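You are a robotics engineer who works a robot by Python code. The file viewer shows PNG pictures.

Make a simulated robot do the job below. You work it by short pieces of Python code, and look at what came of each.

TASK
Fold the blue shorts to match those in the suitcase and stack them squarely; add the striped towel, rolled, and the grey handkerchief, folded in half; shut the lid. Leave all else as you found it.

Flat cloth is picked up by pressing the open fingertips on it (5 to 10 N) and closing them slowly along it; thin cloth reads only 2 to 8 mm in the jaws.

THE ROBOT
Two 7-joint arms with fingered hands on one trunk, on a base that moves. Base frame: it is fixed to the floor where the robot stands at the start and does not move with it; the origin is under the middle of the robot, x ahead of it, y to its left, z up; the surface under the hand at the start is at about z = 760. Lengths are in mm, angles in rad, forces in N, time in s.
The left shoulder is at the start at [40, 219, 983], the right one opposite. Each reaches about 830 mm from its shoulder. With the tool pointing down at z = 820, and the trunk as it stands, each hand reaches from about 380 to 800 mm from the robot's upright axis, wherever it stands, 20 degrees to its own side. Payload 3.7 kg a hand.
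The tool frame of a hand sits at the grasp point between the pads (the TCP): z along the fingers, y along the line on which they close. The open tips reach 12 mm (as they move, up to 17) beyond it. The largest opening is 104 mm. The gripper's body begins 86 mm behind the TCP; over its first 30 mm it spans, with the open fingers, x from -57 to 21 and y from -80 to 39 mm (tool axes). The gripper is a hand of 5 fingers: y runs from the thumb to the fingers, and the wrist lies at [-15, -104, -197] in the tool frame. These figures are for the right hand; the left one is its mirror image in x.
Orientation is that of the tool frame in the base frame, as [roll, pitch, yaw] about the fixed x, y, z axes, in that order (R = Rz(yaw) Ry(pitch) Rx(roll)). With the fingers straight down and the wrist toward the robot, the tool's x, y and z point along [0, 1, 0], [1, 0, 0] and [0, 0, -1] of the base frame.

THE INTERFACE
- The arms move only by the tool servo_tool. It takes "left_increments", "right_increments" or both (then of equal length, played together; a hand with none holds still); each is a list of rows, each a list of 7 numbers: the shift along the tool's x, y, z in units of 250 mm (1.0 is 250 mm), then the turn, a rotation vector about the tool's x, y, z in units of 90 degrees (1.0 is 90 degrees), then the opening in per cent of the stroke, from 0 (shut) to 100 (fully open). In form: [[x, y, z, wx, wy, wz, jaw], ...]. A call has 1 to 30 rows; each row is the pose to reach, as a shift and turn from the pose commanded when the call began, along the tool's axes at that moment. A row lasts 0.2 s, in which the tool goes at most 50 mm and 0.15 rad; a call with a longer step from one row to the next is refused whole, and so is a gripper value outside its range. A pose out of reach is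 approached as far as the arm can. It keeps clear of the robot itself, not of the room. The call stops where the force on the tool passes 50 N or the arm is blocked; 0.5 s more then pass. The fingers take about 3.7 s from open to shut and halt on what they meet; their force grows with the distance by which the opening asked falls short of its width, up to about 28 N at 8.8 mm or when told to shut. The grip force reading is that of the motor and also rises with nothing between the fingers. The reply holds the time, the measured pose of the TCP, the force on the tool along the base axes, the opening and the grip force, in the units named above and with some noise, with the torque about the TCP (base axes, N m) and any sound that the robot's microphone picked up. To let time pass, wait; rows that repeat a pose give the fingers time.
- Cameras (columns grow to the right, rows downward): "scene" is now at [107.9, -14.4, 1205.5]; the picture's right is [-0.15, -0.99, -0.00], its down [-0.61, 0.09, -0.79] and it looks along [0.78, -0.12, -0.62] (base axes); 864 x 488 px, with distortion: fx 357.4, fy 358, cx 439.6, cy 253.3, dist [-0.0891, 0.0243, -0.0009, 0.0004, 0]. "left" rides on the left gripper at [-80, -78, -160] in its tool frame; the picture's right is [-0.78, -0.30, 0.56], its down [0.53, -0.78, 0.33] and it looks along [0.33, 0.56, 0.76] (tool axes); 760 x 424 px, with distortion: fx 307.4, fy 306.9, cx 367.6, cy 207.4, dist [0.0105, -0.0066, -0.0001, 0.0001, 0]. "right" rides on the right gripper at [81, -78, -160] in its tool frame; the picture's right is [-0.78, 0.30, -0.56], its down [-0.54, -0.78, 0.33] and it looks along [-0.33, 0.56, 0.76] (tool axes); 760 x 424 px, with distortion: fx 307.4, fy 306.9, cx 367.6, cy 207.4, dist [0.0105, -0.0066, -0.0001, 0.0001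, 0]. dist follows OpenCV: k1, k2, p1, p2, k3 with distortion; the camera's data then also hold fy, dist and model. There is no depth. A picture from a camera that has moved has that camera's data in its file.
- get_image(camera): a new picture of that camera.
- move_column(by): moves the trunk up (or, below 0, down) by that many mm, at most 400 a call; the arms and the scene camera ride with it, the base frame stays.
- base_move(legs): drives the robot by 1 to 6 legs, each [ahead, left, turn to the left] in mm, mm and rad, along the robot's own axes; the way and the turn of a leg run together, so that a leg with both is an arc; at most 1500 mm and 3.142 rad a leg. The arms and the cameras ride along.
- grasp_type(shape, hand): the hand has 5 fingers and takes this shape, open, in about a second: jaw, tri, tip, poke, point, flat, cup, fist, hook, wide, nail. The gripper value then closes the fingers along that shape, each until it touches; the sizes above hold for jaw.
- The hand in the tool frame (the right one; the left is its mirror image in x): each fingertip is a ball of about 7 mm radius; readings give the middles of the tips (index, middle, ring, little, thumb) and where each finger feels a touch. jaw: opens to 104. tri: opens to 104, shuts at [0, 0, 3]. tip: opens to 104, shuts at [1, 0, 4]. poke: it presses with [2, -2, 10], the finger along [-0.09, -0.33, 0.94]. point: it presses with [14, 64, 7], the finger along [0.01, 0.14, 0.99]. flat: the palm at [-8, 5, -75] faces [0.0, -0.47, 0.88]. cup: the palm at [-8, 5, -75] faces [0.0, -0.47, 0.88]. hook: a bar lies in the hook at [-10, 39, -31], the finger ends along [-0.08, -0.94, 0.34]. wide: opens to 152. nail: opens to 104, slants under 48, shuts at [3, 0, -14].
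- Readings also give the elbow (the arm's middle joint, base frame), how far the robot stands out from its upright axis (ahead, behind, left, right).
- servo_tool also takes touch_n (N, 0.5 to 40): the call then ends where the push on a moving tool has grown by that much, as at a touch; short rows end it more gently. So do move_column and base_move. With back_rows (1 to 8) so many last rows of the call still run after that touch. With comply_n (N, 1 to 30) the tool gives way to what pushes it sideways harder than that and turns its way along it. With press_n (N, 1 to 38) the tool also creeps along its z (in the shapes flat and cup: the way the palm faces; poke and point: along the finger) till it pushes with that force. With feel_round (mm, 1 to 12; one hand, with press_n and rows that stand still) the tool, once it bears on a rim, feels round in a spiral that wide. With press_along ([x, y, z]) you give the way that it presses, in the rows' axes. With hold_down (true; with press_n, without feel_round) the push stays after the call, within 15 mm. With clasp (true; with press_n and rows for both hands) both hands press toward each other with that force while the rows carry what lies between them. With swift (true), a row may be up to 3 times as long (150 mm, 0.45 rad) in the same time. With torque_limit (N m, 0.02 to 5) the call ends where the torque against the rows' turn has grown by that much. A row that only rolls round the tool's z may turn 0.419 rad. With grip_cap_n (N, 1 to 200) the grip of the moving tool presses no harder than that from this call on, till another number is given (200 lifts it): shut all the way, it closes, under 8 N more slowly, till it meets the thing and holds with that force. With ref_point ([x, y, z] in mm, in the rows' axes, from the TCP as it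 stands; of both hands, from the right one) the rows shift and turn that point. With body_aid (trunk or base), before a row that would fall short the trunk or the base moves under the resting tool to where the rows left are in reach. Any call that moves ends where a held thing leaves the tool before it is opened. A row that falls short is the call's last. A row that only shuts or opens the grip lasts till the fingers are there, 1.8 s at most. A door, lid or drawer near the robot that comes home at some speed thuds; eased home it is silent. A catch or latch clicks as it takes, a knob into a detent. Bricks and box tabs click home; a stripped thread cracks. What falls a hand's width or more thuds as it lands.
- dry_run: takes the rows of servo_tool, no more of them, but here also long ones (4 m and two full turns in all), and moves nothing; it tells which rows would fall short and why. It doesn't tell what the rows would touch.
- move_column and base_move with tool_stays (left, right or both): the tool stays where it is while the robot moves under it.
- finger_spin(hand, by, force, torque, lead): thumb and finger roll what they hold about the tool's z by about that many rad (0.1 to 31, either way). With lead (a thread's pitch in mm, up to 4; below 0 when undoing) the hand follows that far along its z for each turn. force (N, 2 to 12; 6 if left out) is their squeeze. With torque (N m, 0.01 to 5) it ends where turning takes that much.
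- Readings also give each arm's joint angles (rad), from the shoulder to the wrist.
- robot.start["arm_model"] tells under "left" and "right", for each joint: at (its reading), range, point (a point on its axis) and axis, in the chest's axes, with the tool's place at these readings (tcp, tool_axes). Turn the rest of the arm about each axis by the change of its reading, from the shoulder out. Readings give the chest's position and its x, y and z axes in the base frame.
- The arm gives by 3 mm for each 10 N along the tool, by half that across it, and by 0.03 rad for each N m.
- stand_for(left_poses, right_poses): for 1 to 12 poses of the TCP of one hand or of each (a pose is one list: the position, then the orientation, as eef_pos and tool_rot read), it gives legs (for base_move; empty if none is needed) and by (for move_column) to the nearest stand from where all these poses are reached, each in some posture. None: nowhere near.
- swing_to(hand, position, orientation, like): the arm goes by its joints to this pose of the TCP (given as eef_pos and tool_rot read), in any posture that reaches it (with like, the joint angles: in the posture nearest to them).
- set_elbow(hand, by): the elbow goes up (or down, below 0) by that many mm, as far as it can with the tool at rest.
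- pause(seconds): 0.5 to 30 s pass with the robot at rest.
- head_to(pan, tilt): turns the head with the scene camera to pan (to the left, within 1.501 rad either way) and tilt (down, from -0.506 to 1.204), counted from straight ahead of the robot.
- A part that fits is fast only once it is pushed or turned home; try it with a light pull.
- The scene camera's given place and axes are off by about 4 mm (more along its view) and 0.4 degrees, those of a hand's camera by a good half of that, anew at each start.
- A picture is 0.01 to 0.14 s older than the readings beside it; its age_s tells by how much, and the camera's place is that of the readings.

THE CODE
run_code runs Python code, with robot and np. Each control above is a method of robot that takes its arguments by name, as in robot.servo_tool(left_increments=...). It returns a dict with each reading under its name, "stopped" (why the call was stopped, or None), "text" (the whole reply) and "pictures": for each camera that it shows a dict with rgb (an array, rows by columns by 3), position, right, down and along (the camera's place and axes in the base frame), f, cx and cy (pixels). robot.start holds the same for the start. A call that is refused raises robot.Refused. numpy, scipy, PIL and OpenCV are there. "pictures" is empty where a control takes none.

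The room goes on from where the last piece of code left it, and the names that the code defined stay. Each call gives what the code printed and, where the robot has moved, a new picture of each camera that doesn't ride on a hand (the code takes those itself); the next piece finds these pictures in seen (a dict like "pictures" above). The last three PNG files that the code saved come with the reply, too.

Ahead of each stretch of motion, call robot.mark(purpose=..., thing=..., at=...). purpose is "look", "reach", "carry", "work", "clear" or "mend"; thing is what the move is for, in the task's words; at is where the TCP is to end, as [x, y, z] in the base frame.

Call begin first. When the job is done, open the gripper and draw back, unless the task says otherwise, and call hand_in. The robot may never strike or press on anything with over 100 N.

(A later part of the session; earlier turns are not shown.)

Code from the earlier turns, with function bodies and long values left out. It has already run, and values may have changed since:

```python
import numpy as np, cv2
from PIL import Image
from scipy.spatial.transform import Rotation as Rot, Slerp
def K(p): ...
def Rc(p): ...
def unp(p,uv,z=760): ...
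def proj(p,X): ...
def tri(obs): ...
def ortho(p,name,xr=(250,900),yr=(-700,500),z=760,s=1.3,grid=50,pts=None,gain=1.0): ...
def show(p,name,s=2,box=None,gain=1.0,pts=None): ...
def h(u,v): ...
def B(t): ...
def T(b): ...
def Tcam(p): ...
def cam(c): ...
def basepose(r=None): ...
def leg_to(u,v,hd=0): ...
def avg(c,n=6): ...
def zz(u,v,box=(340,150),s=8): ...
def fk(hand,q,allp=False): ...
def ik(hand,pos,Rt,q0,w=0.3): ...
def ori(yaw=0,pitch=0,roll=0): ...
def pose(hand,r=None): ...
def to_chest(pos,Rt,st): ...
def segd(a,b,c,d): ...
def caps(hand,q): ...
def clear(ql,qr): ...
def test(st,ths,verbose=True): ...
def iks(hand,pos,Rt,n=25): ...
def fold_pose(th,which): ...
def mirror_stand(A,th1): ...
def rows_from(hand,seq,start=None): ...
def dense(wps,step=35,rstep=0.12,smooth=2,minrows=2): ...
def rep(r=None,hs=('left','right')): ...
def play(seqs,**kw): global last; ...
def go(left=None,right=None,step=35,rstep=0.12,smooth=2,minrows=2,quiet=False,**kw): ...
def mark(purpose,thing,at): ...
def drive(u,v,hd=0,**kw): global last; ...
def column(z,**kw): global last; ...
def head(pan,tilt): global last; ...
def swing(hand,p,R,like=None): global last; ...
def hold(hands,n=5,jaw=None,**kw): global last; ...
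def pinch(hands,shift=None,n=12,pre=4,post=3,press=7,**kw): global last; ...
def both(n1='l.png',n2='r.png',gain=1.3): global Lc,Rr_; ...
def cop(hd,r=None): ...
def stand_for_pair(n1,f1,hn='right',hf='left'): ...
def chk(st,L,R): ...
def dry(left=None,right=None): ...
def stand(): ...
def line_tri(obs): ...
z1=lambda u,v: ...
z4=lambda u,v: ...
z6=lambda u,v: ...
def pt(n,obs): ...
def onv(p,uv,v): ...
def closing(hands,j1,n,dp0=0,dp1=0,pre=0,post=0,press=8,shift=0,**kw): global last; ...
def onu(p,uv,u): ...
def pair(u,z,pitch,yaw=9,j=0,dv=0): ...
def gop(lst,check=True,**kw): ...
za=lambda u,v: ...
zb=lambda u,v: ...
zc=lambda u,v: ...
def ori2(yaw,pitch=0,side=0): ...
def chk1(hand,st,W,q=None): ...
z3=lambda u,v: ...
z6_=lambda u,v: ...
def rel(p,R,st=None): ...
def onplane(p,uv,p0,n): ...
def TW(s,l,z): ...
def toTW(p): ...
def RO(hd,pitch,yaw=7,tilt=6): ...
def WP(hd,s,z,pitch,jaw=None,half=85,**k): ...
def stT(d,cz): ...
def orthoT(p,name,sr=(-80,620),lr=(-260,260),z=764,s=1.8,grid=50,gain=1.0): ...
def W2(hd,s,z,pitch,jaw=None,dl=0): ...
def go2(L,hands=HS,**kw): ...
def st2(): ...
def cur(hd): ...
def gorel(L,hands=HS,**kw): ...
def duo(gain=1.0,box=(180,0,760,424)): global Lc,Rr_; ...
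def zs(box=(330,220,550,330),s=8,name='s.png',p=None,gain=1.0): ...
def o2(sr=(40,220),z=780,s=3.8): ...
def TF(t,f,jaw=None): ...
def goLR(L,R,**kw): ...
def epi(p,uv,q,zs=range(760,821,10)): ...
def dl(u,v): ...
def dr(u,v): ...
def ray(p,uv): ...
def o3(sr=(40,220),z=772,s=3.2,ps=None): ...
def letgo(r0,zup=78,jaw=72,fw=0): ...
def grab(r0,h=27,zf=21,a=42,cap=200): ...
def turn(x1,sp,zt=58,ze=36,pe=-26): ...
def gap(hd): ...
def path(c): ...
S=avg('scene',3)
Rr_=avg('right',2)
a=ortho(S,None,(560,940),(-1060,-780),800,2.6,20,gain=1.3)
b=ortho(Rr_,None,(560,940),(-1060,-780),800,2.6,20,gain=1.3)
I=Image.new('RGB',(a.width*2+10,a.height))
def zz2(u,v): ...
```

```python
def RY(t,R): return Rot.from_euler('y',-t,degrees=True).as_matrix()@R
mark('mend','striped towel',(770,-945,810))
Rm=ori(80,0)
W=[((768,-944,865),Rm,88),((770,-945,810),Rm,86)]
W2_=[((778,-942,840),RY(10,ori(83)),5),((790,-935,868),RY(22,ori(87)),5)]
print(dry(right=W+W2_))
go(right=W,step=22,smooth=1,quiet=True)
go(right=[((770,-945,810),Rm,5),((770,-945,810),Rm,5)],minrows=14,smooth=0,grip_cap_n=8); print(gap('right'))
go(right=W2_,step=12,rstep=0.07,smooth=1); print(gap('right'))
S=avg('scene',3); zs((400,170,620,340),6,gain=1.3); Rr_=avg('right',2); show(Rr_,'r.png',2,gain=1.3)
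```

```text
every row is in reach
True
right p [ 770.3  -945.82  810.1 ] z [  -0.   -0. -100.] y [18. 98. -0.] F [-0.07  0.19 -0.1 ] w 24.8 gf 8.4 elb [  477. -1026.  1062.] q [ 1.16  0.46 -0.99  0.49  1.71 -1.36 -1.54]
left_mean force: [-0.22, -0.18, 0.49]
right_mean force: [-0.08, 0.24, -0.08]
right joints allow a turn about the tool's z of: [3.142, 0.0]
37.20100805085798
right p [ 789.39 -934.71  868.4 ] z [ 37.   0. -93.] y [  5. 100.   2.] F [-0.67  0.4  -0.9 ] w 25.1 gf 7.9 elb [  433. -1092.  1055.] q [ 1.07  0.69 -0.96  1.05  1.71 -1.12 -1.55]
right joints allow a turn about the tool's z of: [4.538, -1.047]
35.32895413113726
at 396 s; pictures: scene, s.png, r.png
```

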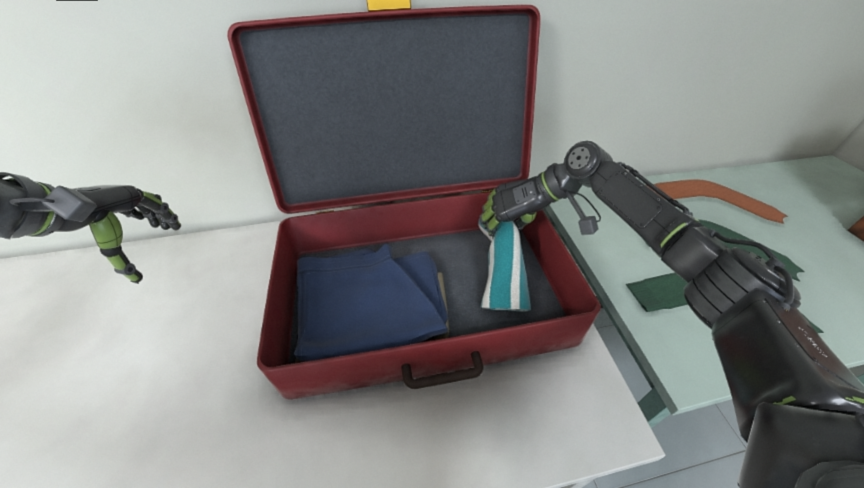

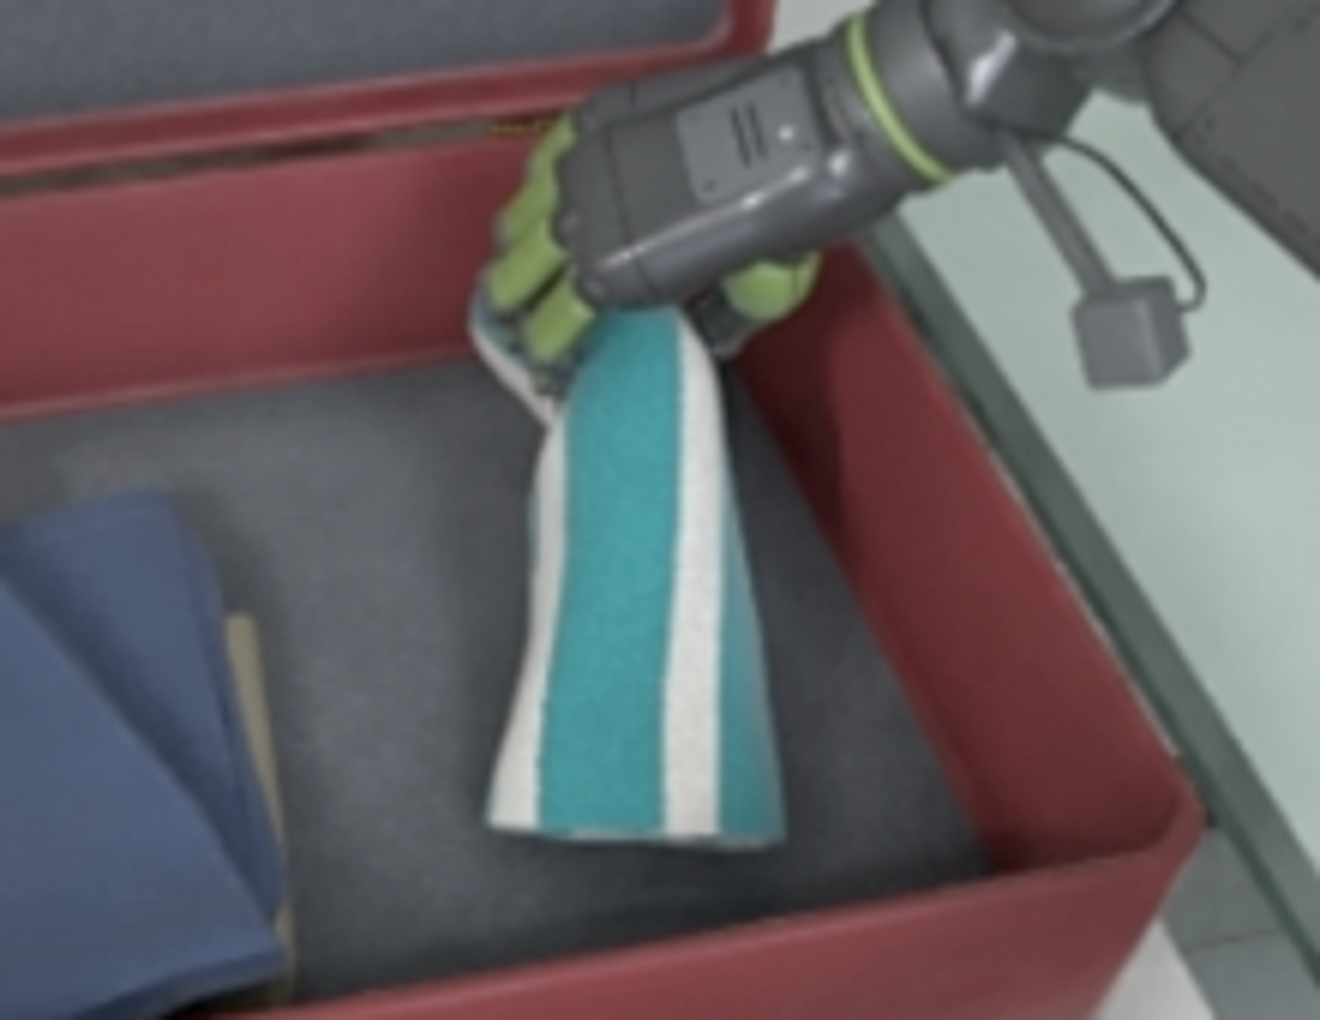

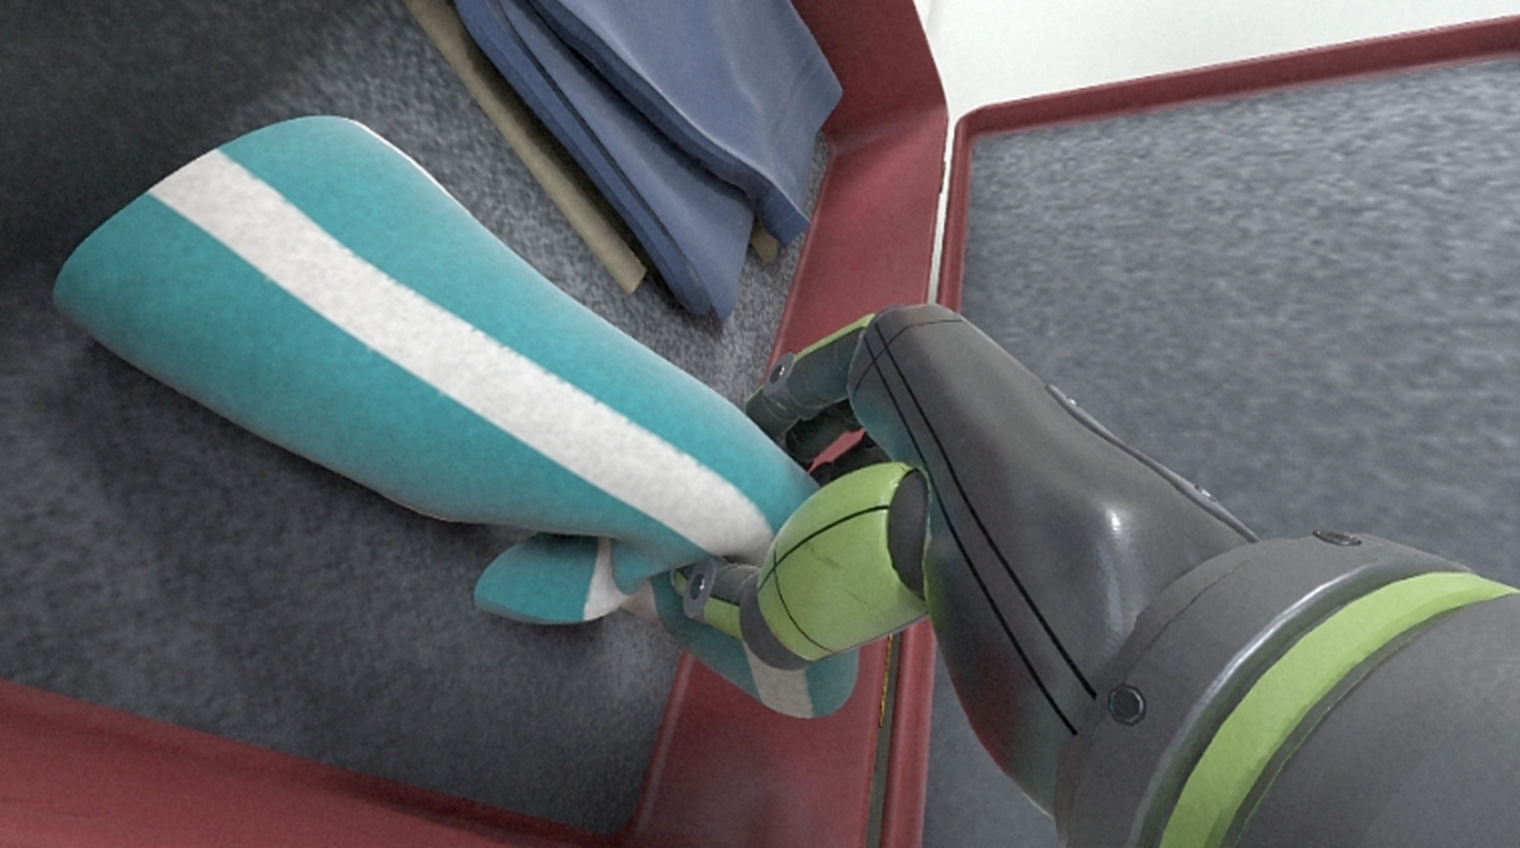

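```python
Lc=avg('left',3); show(Lc,'l.png',2,gain=1.3); print(proj(Lc,[pose('right')[0]]))
show(Rr_,'r.png',5,box=(200,220,460,400),gain=1.4)
```

```text
[[-10000. -10000.]]
at 396 s; pictures: l.png, r.png
```

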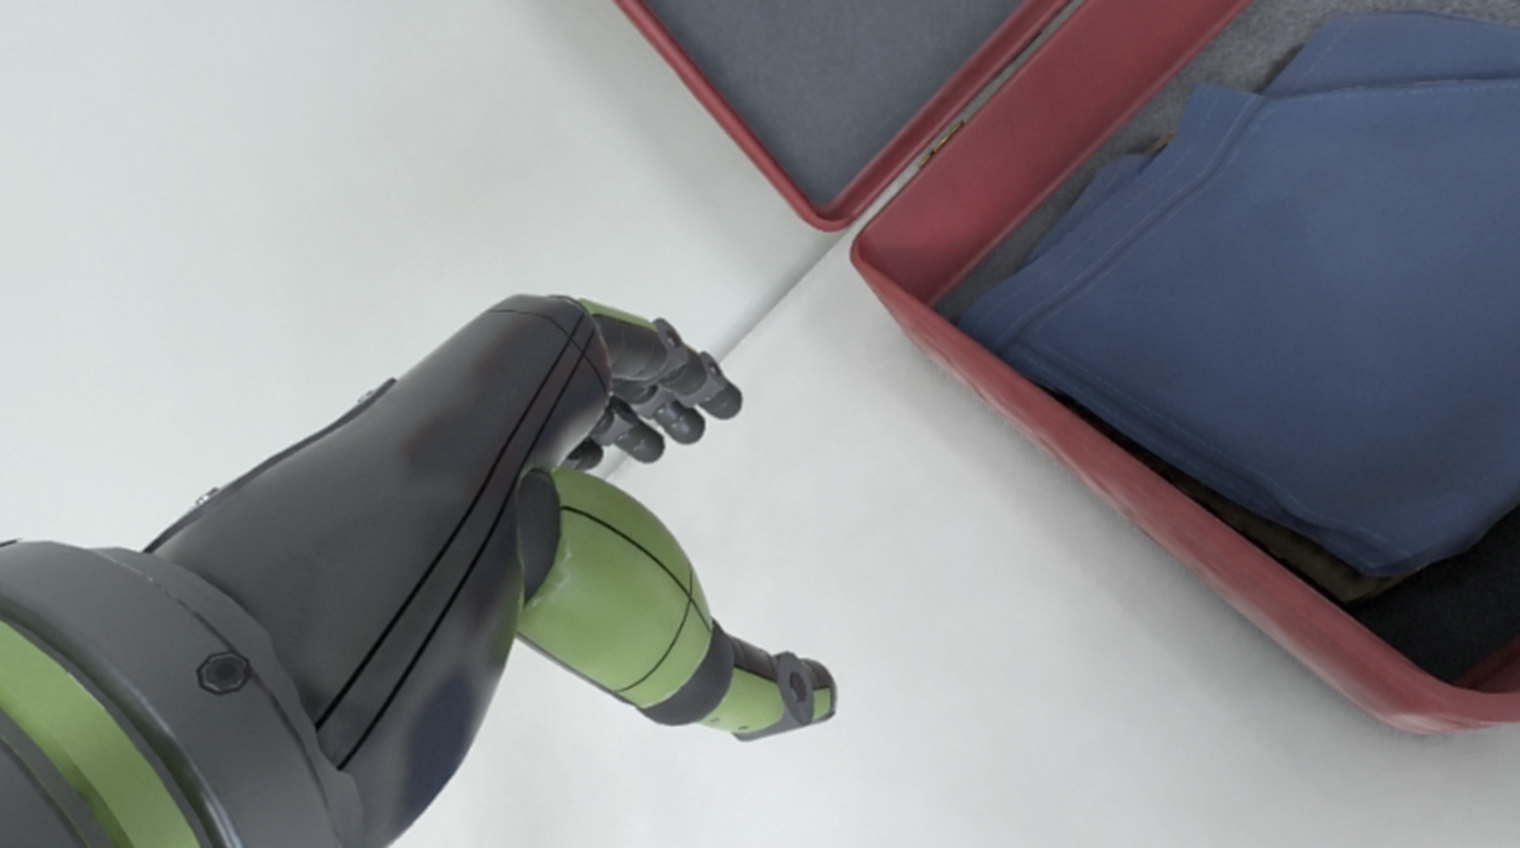

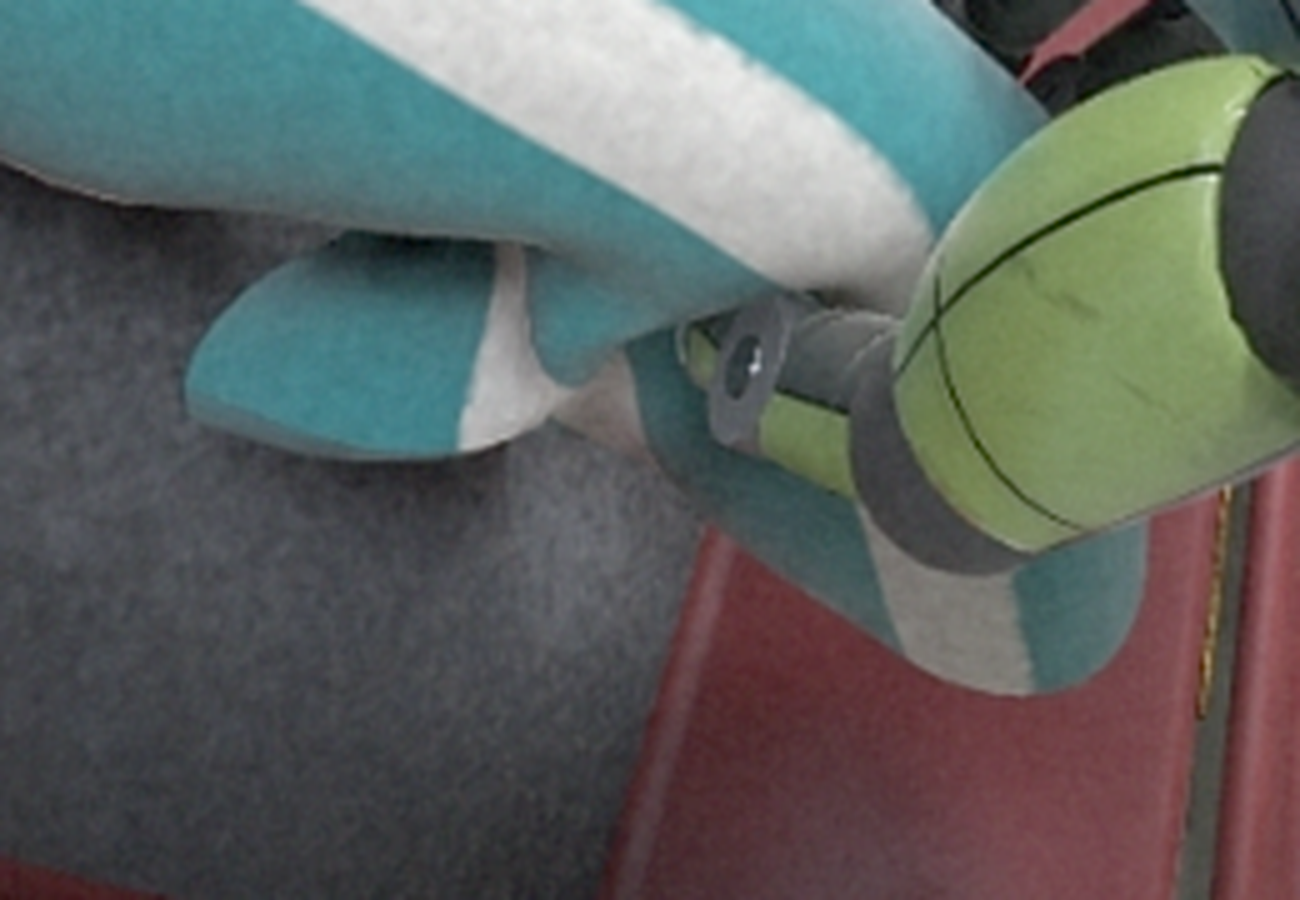

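```python
mark('mend','striped towel',(770,-935,802))
W=[((785,-925,893),RY(20,ori(90)),5),((750,-912,897),RY(20,ori(90)),5),((744,-912,872),RY(22,ori(90)),5),((760,-926,836),RY(20,ori(90)),5),((768,-934,815),RY(12,ori(90)),5)]
go(right=W,step=12,rstep=0.07,smooth=1)
S=avg('scene',3); zs((400,170,620,340),6,gain=1.3); Rr_=avg('right',2); show(Rr_,'r.png',2,gain=1.3)
```

```text
right p [ 768.31 -933.58  815.1 ] z [ 21.  -0. -98.] y [  0. 100.  -0.] F [0.04 1.08 0.5 ] w 25.1 gf 8.0 elb [  448. -1065.  1047.] q [ 1.07  0.59 -1.    0.84  1.73 -1.24 -1.62]
right joints allow a turn about the tool's z of: [4.014, -0.349]
at 399 s; pictures: scene, s.png, r.png
```

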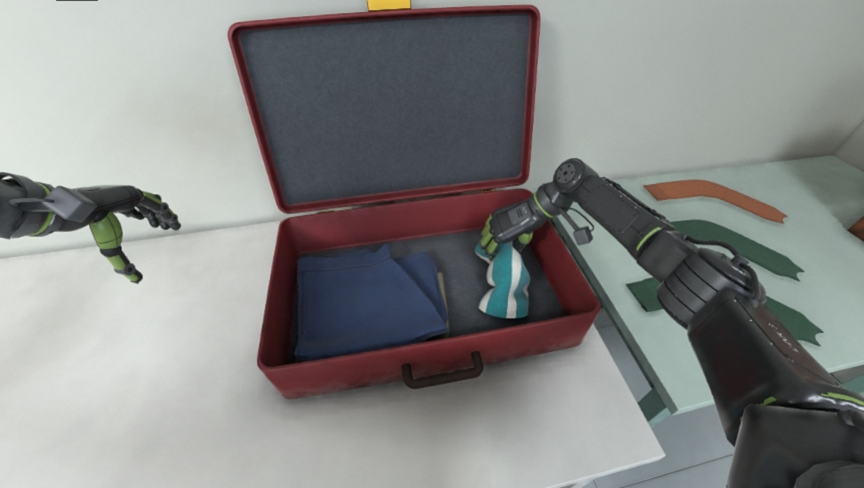

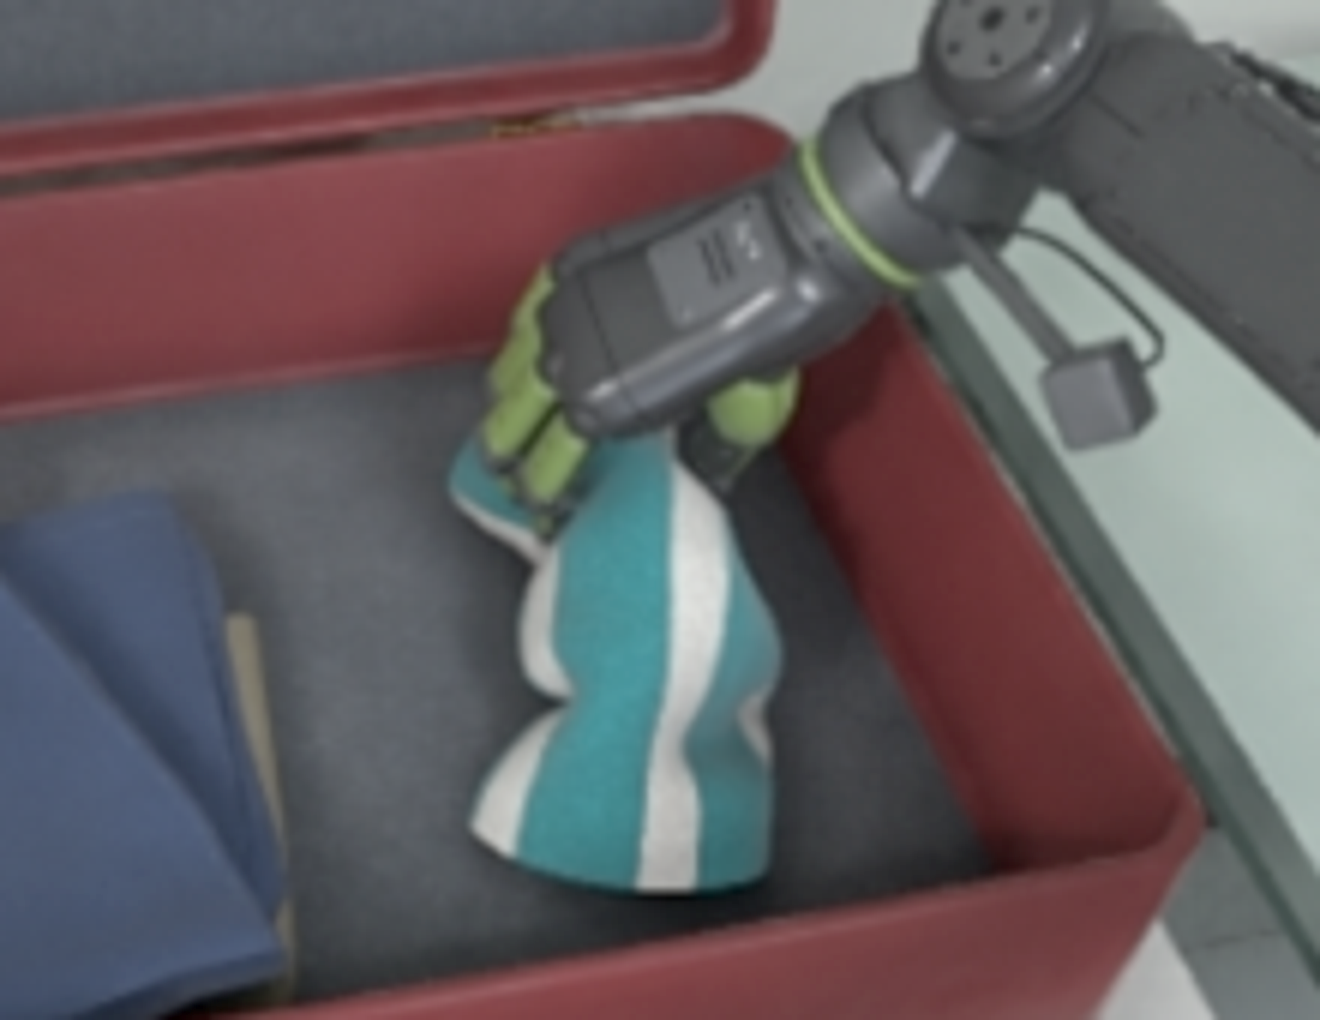

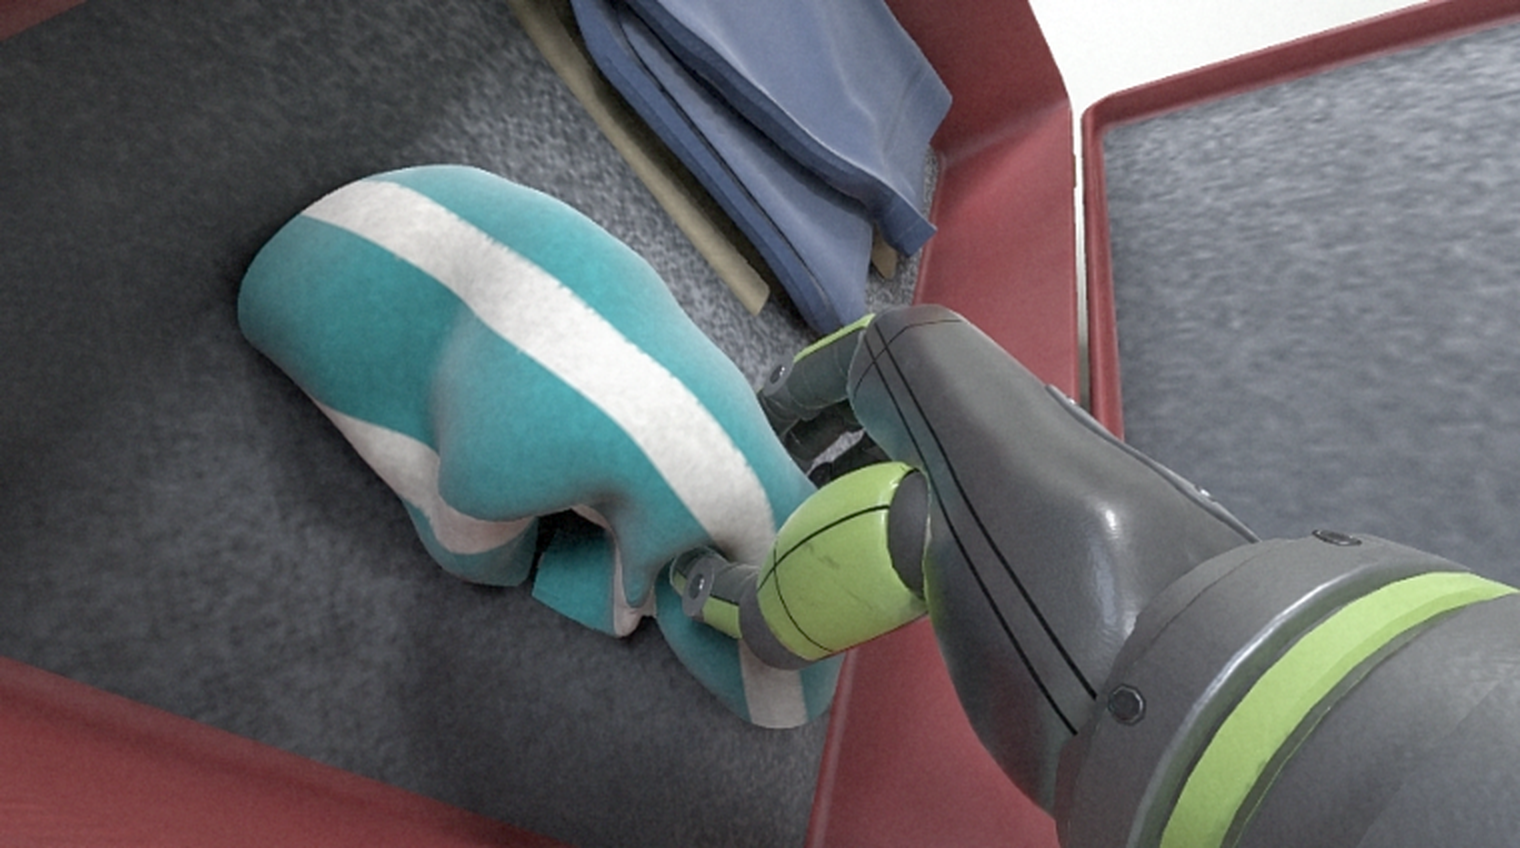

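```python
mark('mend','striped towel',(803,-936,808))
go(right=[((790,-936,816),RY(14,ori(90)),5),((804,-936,810),RY(12,ori(90)),5)],step=10,rstep=0.07,smooth=1,quiet=True)
go(right=[((804,-936,810),RY(12,ori(90)),45),((803,-936,815),RY(12,ori(90)),80)],minrows=10,smooth=0,grip_cap_n=200,quiet=True)
go(right=[((795,-936,850),RY(12,ori(90)),90),((800,-932,895),RY(12,ori(88)),90)],step=22,smooth=1)
S=avg('scene',3); zs((400,170,620,340),6,gain=1.3); Rr_=avg('right',2); show(Rr_,'r.png',2,gain=1.3)
a=ortho(S,None,(560,940),(-1060,-780),800,2.6,20,gain=1.3); b=ortho(Rr_,None,(560,940),(-1060,-780),800,2.6,20,gain=1.3)
I=Image.new('RGB',(a.width*2+10,a.height)); I.paste(a,(0,0)); I.paste(b,(a.width+10,0)); I.save('o.png')
```

```text
right p [ 798.86 -932.1   895.4 ] z [ 21.   0. -98.] y [  3. 100.   1.] F [-0.07  0.19 -0.1 ] w 93.7 gf 0.2 elb [  473. -1052.  1090.] q [ 1.25  0.55 -1.02  0.73  1.75 -1.35 -1.57]
right joints allow a turn about the tool's z of: [3.665, -0.175]
at 407 s; pictures: scene, s.png, r.png, o.png
```

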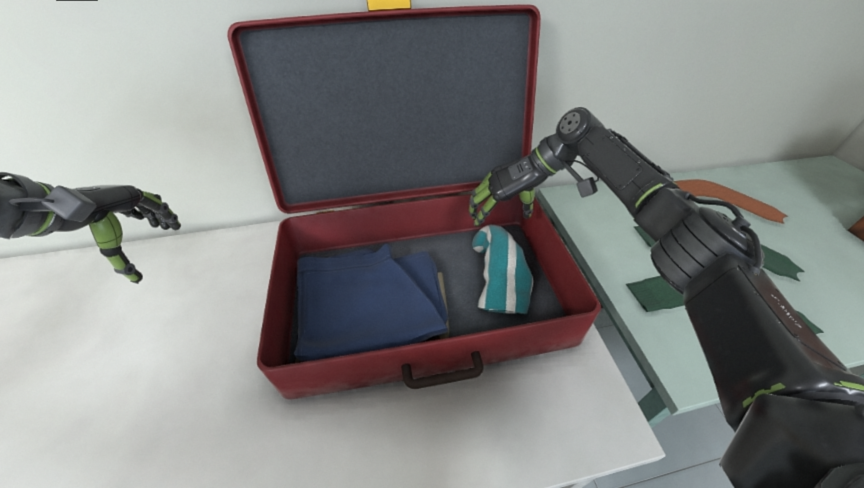

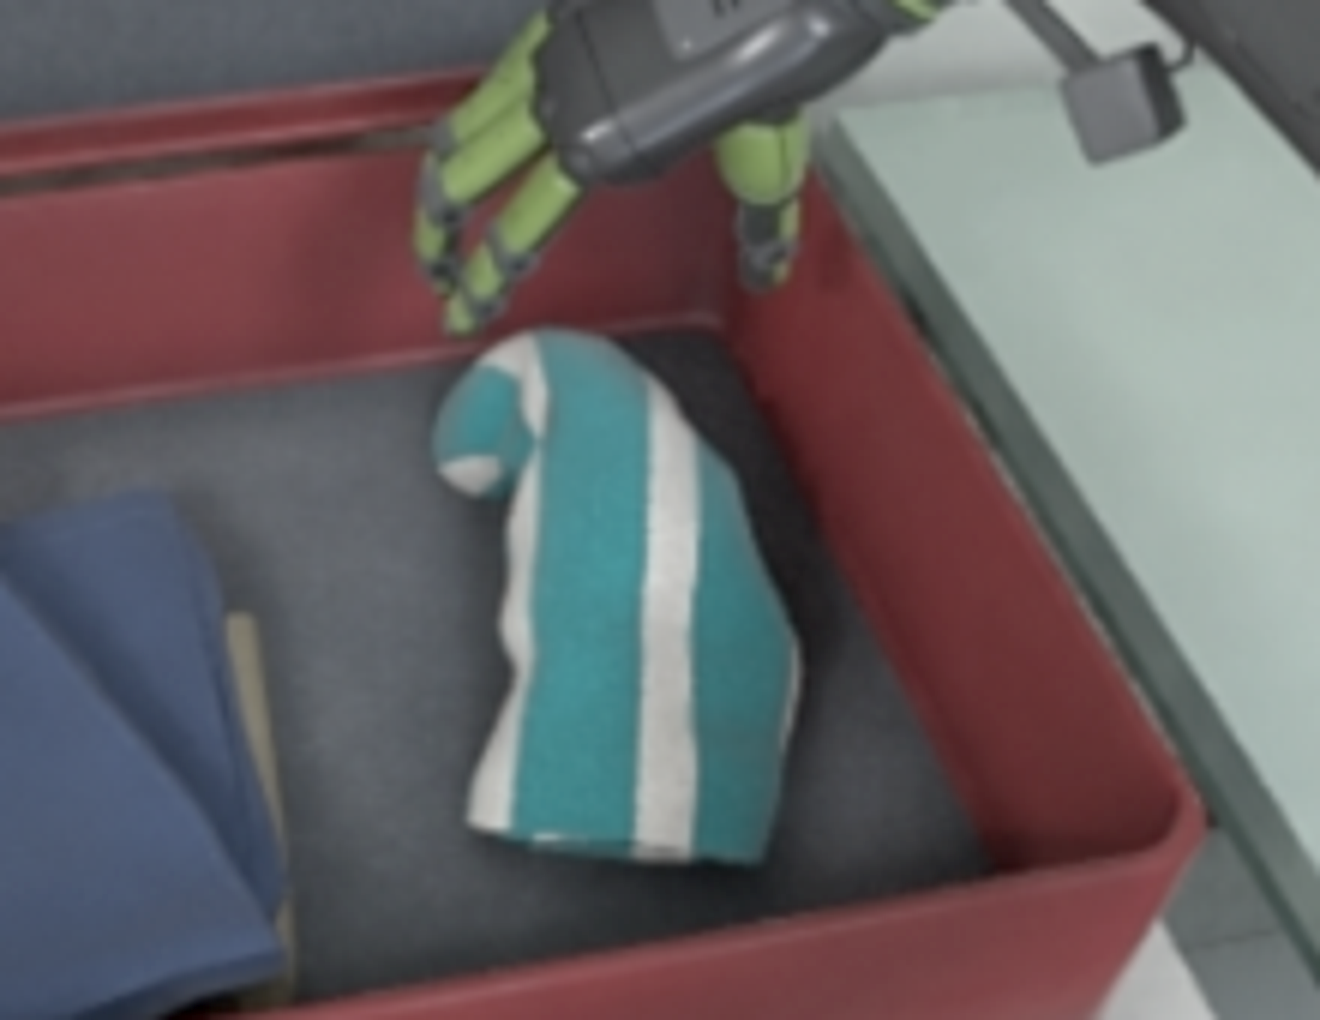

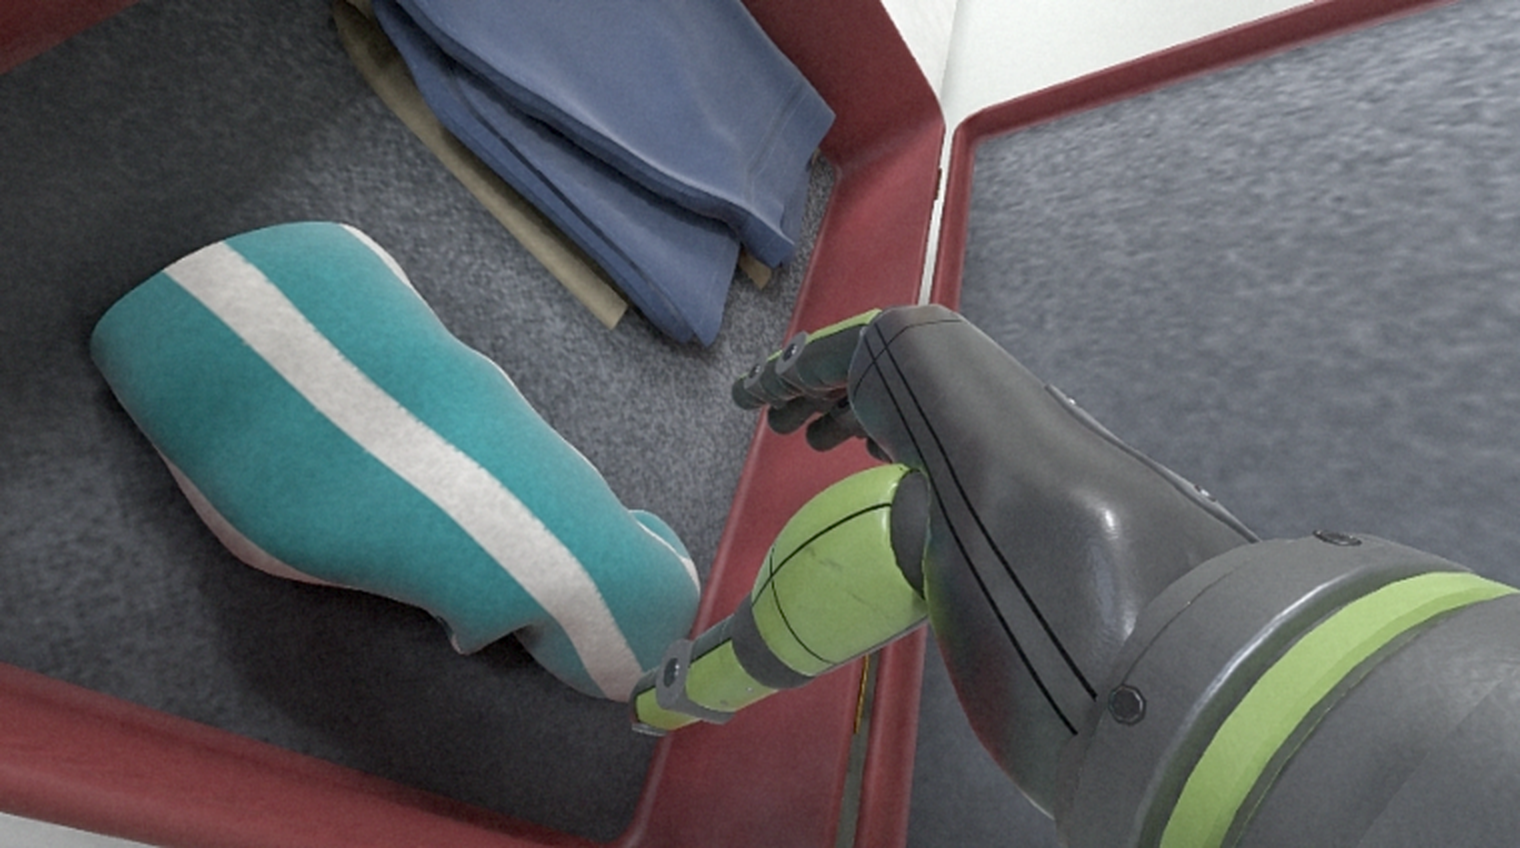

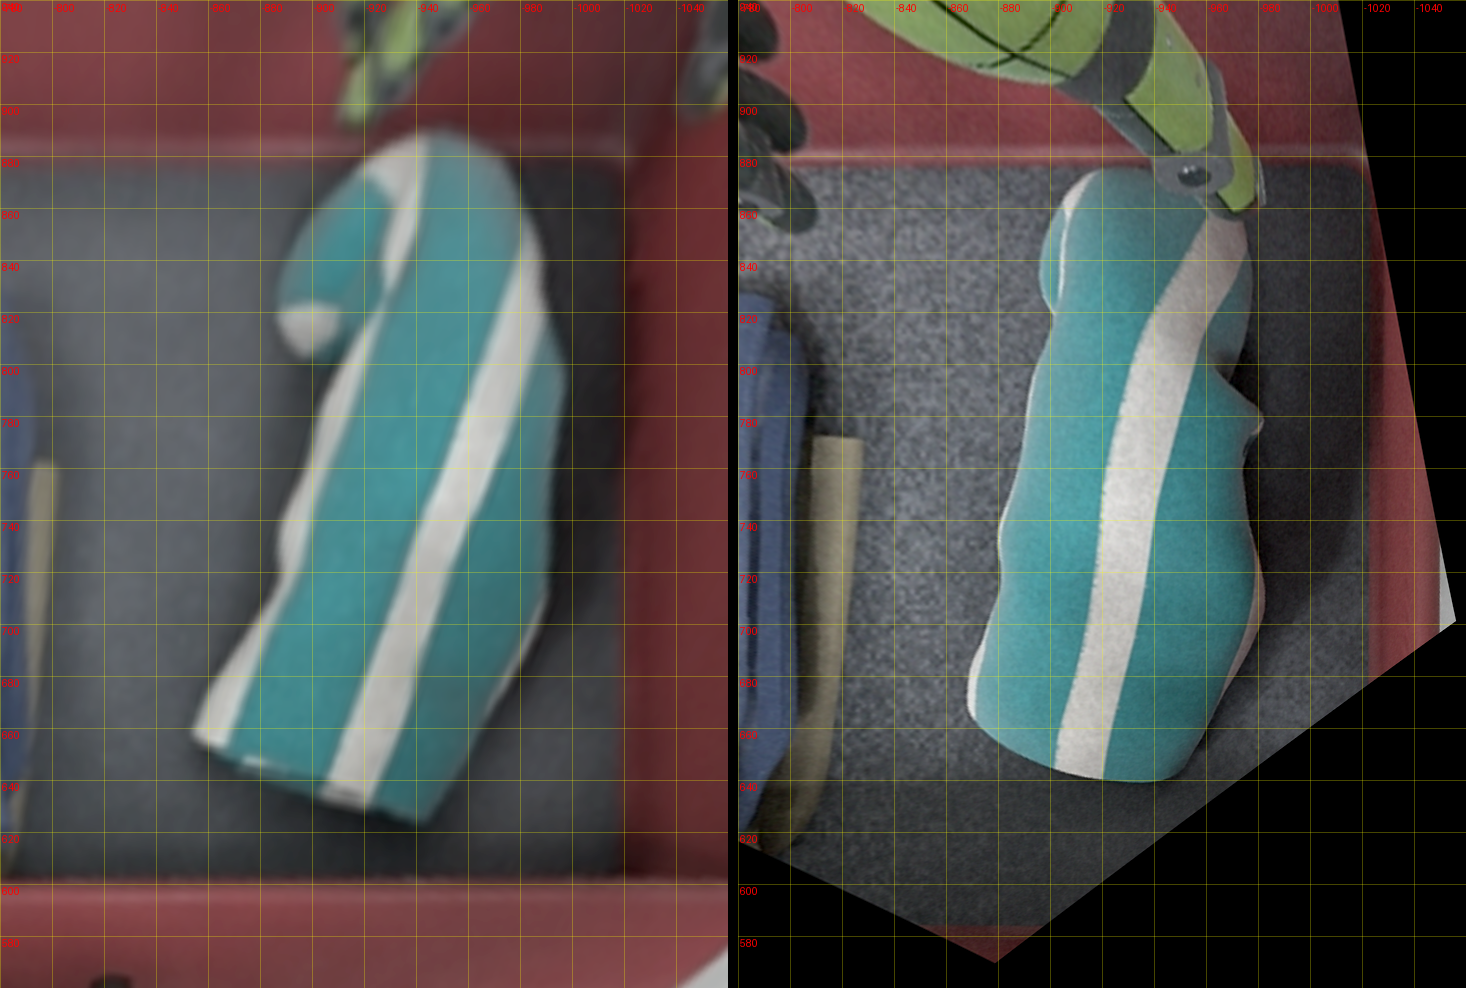

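```python
for cz in (1170,1110,1070):
    st=(163,-687,0,cz); print(cz)
    L=[((668,-912,793),RY(8,ori(-88,5))),((640,-905,845),RY(6,ori(-88,5))),((622,-930,795),RY(4,ori(-88,3)))]
    R=[((836,-935,796),RY(8,ori(88,0))),((832,-910,850),RY(25,ori(88,0))),((830,-935,797),RY(25,ori(88,0)))]
    chk(st,L,R)
def zz3(u,v): return (400+u/6,170+v/6)
for nm,o in (('near stripe8 left',[(S,zz3(637,850)),(Rr_,h(224,241))]),('near stripe8 right',[(S,zz3(692,853)),(Rr_,h(164,272))]),('near stripe7',[(S,zz3(512,835)),(Rr_,h(344,225))])):
    X,e=tri(o); print(nm,X,np.round(e,1))
print(Rr_['position'])
```

```text
1170
err 0.0 31.2 clear 58 L [ 505. -225. -377.] R [ 673. -248. -374.] ql [ 1.04 -0.27 -1.25  0.7   1.33 -0.81 -0.86] qr [ 1.25  0.26 -1.04  0.13  1.77 -1.22 -1.92]
err 0.0 0.0 clear 44 L [ 477. -218. -325.] R [ 669. -223. -320.] ql [ 1.07 -0.15 -1.24  1.03  1.23 -0.94 -0.59] qr [ 1.14  0.49 -1.02  0.73  1.75 -1.06 -1.74]
err 0.0 0.0 clear 47 L [ 459. -243. -375.] R [ 667. -248. -373.] ql [ 1.01 -0.27 -1.27  0.83  1.22 -0.88 -0.65] qr [ 1.11  0.42 -0.97  0.48  1.8  -1.07 -1.98]
1110
err 0.0 21.6 clear 63 L [ 505. -225. -317.] R [ 673. -248. -314.] ql [ 1.14 -0.21 -1.28  0.87  1.33 -0.89 -0.69] qr [ 1.34  0.26 -1.05  0.13  1.75 -1.33 -1.86]
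err 0.0 0.0 clear 44 L [ 477. -218. -265.] R [ 669. -223. -260.] ql [ 1.2  -0.12 -1.27  1.11  1.31 -0.99 -0.48] qr [ 1.22  0.54 -1.01  0.84  1.71 -1.13 -1.61]
err 0.0 0.0 clear 47 L [ 459. -243. -315.] R [ 667. -248. -313.] ql [ 1.14 -0.22 -1.32  0.98  1.28 -0.94 -0.5 ] qr [ 1.15  0.52 -0.98  0.71  1.75 -1.11 -1.78]
1070
err 0.0 17.4 clear 66 L [ 505. -225. -277.] R [ 673. -248. -274.] ql [ 1.24 -0.18 -1.33  0.94  1.41 -0.91 -0.61] qr [ 1.41  0.27 -1.03  0.13  1.73 -1.4  -1.82]
err 0.0 0.0 clear 44 L [ 477. -218. -225.] R [ 669. -223. -220.] ql [ 1.32 -0.11 -1.31  1.14  1.4  -1.   -0.43] qr [ 1.27  0.56 -0.99  0.88  1.69 -1.2  -1.54]
err 0.0 0.0 clear 47 L [ 459. -243. -275.] R [ 667. -248. -273.] ql [ 1.25 -0.2  -1.37  1.03  1.37 -0.95 -0.43] qr [ 1.19  0.56 -0.97  0.79  1.72 -1.16 -1.69]
near stripe8 left [ 641.23 -903.77  797.02] [5. 5.]
near stripe8 right [ 637.18 -921.91  795.04] [4.7 4.7]
near stripe7 [ 660.35 -867.89  789.56] [4.7 4.7]
[  684.73 -1007.95  1035.  ]
at 407 s; pictures: none, as the robot has not moved
```

```python
RL=RY(6,ori(-96,3)); RR=RY(20,ori(88,0))
mark('mend','striped towel',(670,-917,785))
L=[((660,-600,1010),ori(-50,5),95),((660,-850,960),RY(5,ori(-90,3)),100),((664,-915,915),RL,100)]
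R=[((805,-934,905),RY(15,ori(88)),95),((812,-938,912),RR,96),((815,-939,912),RR,96)]
if dry(left=L,right=R):
    go(left=L,right=R,step=42)
    column(1118)
rep(); both(); 
```

```text
every row is in reach
left p [ 663.83 -914.46  914.  ] z [  9.  -5. -99.] y [-10. -99.   4.] F [-0.19 -0.07  0.3 ] w 101.2 gf 0.0 elb [ 500. -560. 1114.] q [ 1.38 -0.25 -1.43  0.8   1.69 -0.99 -0.79]
right p [ 815.61 -939.54  911.5 ] z [ 34.  -0. -94.] y [  3. 100.   1.] F [-0.54  0.34  0.1 ] w 99.1 gf 0.0 elb [  463. -1068.  1088.] q [ 1.23  0.6  -0.99  0.85  1.72 -1.25 -1.58]
left joints allow a turn about the tool's z of: [0.175, -1.745]
right joints allow a turn about the tool's z of: [1.396, -0.349]
chest [ 165.71 -686.35 1117.7 ] None
left p [ 663.29 -914.12  864.3 ] z [  9.  -5. -99.] y [-10. -99.   4.] F [-0.38 -0.13  0.7 ] w 101.2 gf 0.1 elb [ 500. -559. 1064.] q [ 1.38 -0.25 -1.43  0.8   1.7  -0.99 -0.79]
right p [ 815.73 -939.6   862.2 ] z [ 34.  -0. -94.] y [  3. 100.   1.] F [-0.07  0.19  0.2 ] w 99.1 gf 0.1 elb [  464. -1067.  1038.] q [ 1.23  0.6  -0.99  0.85  1.72 -1.25 -1.58]
at 412 s; pictures: scene, l.png, r.png
```

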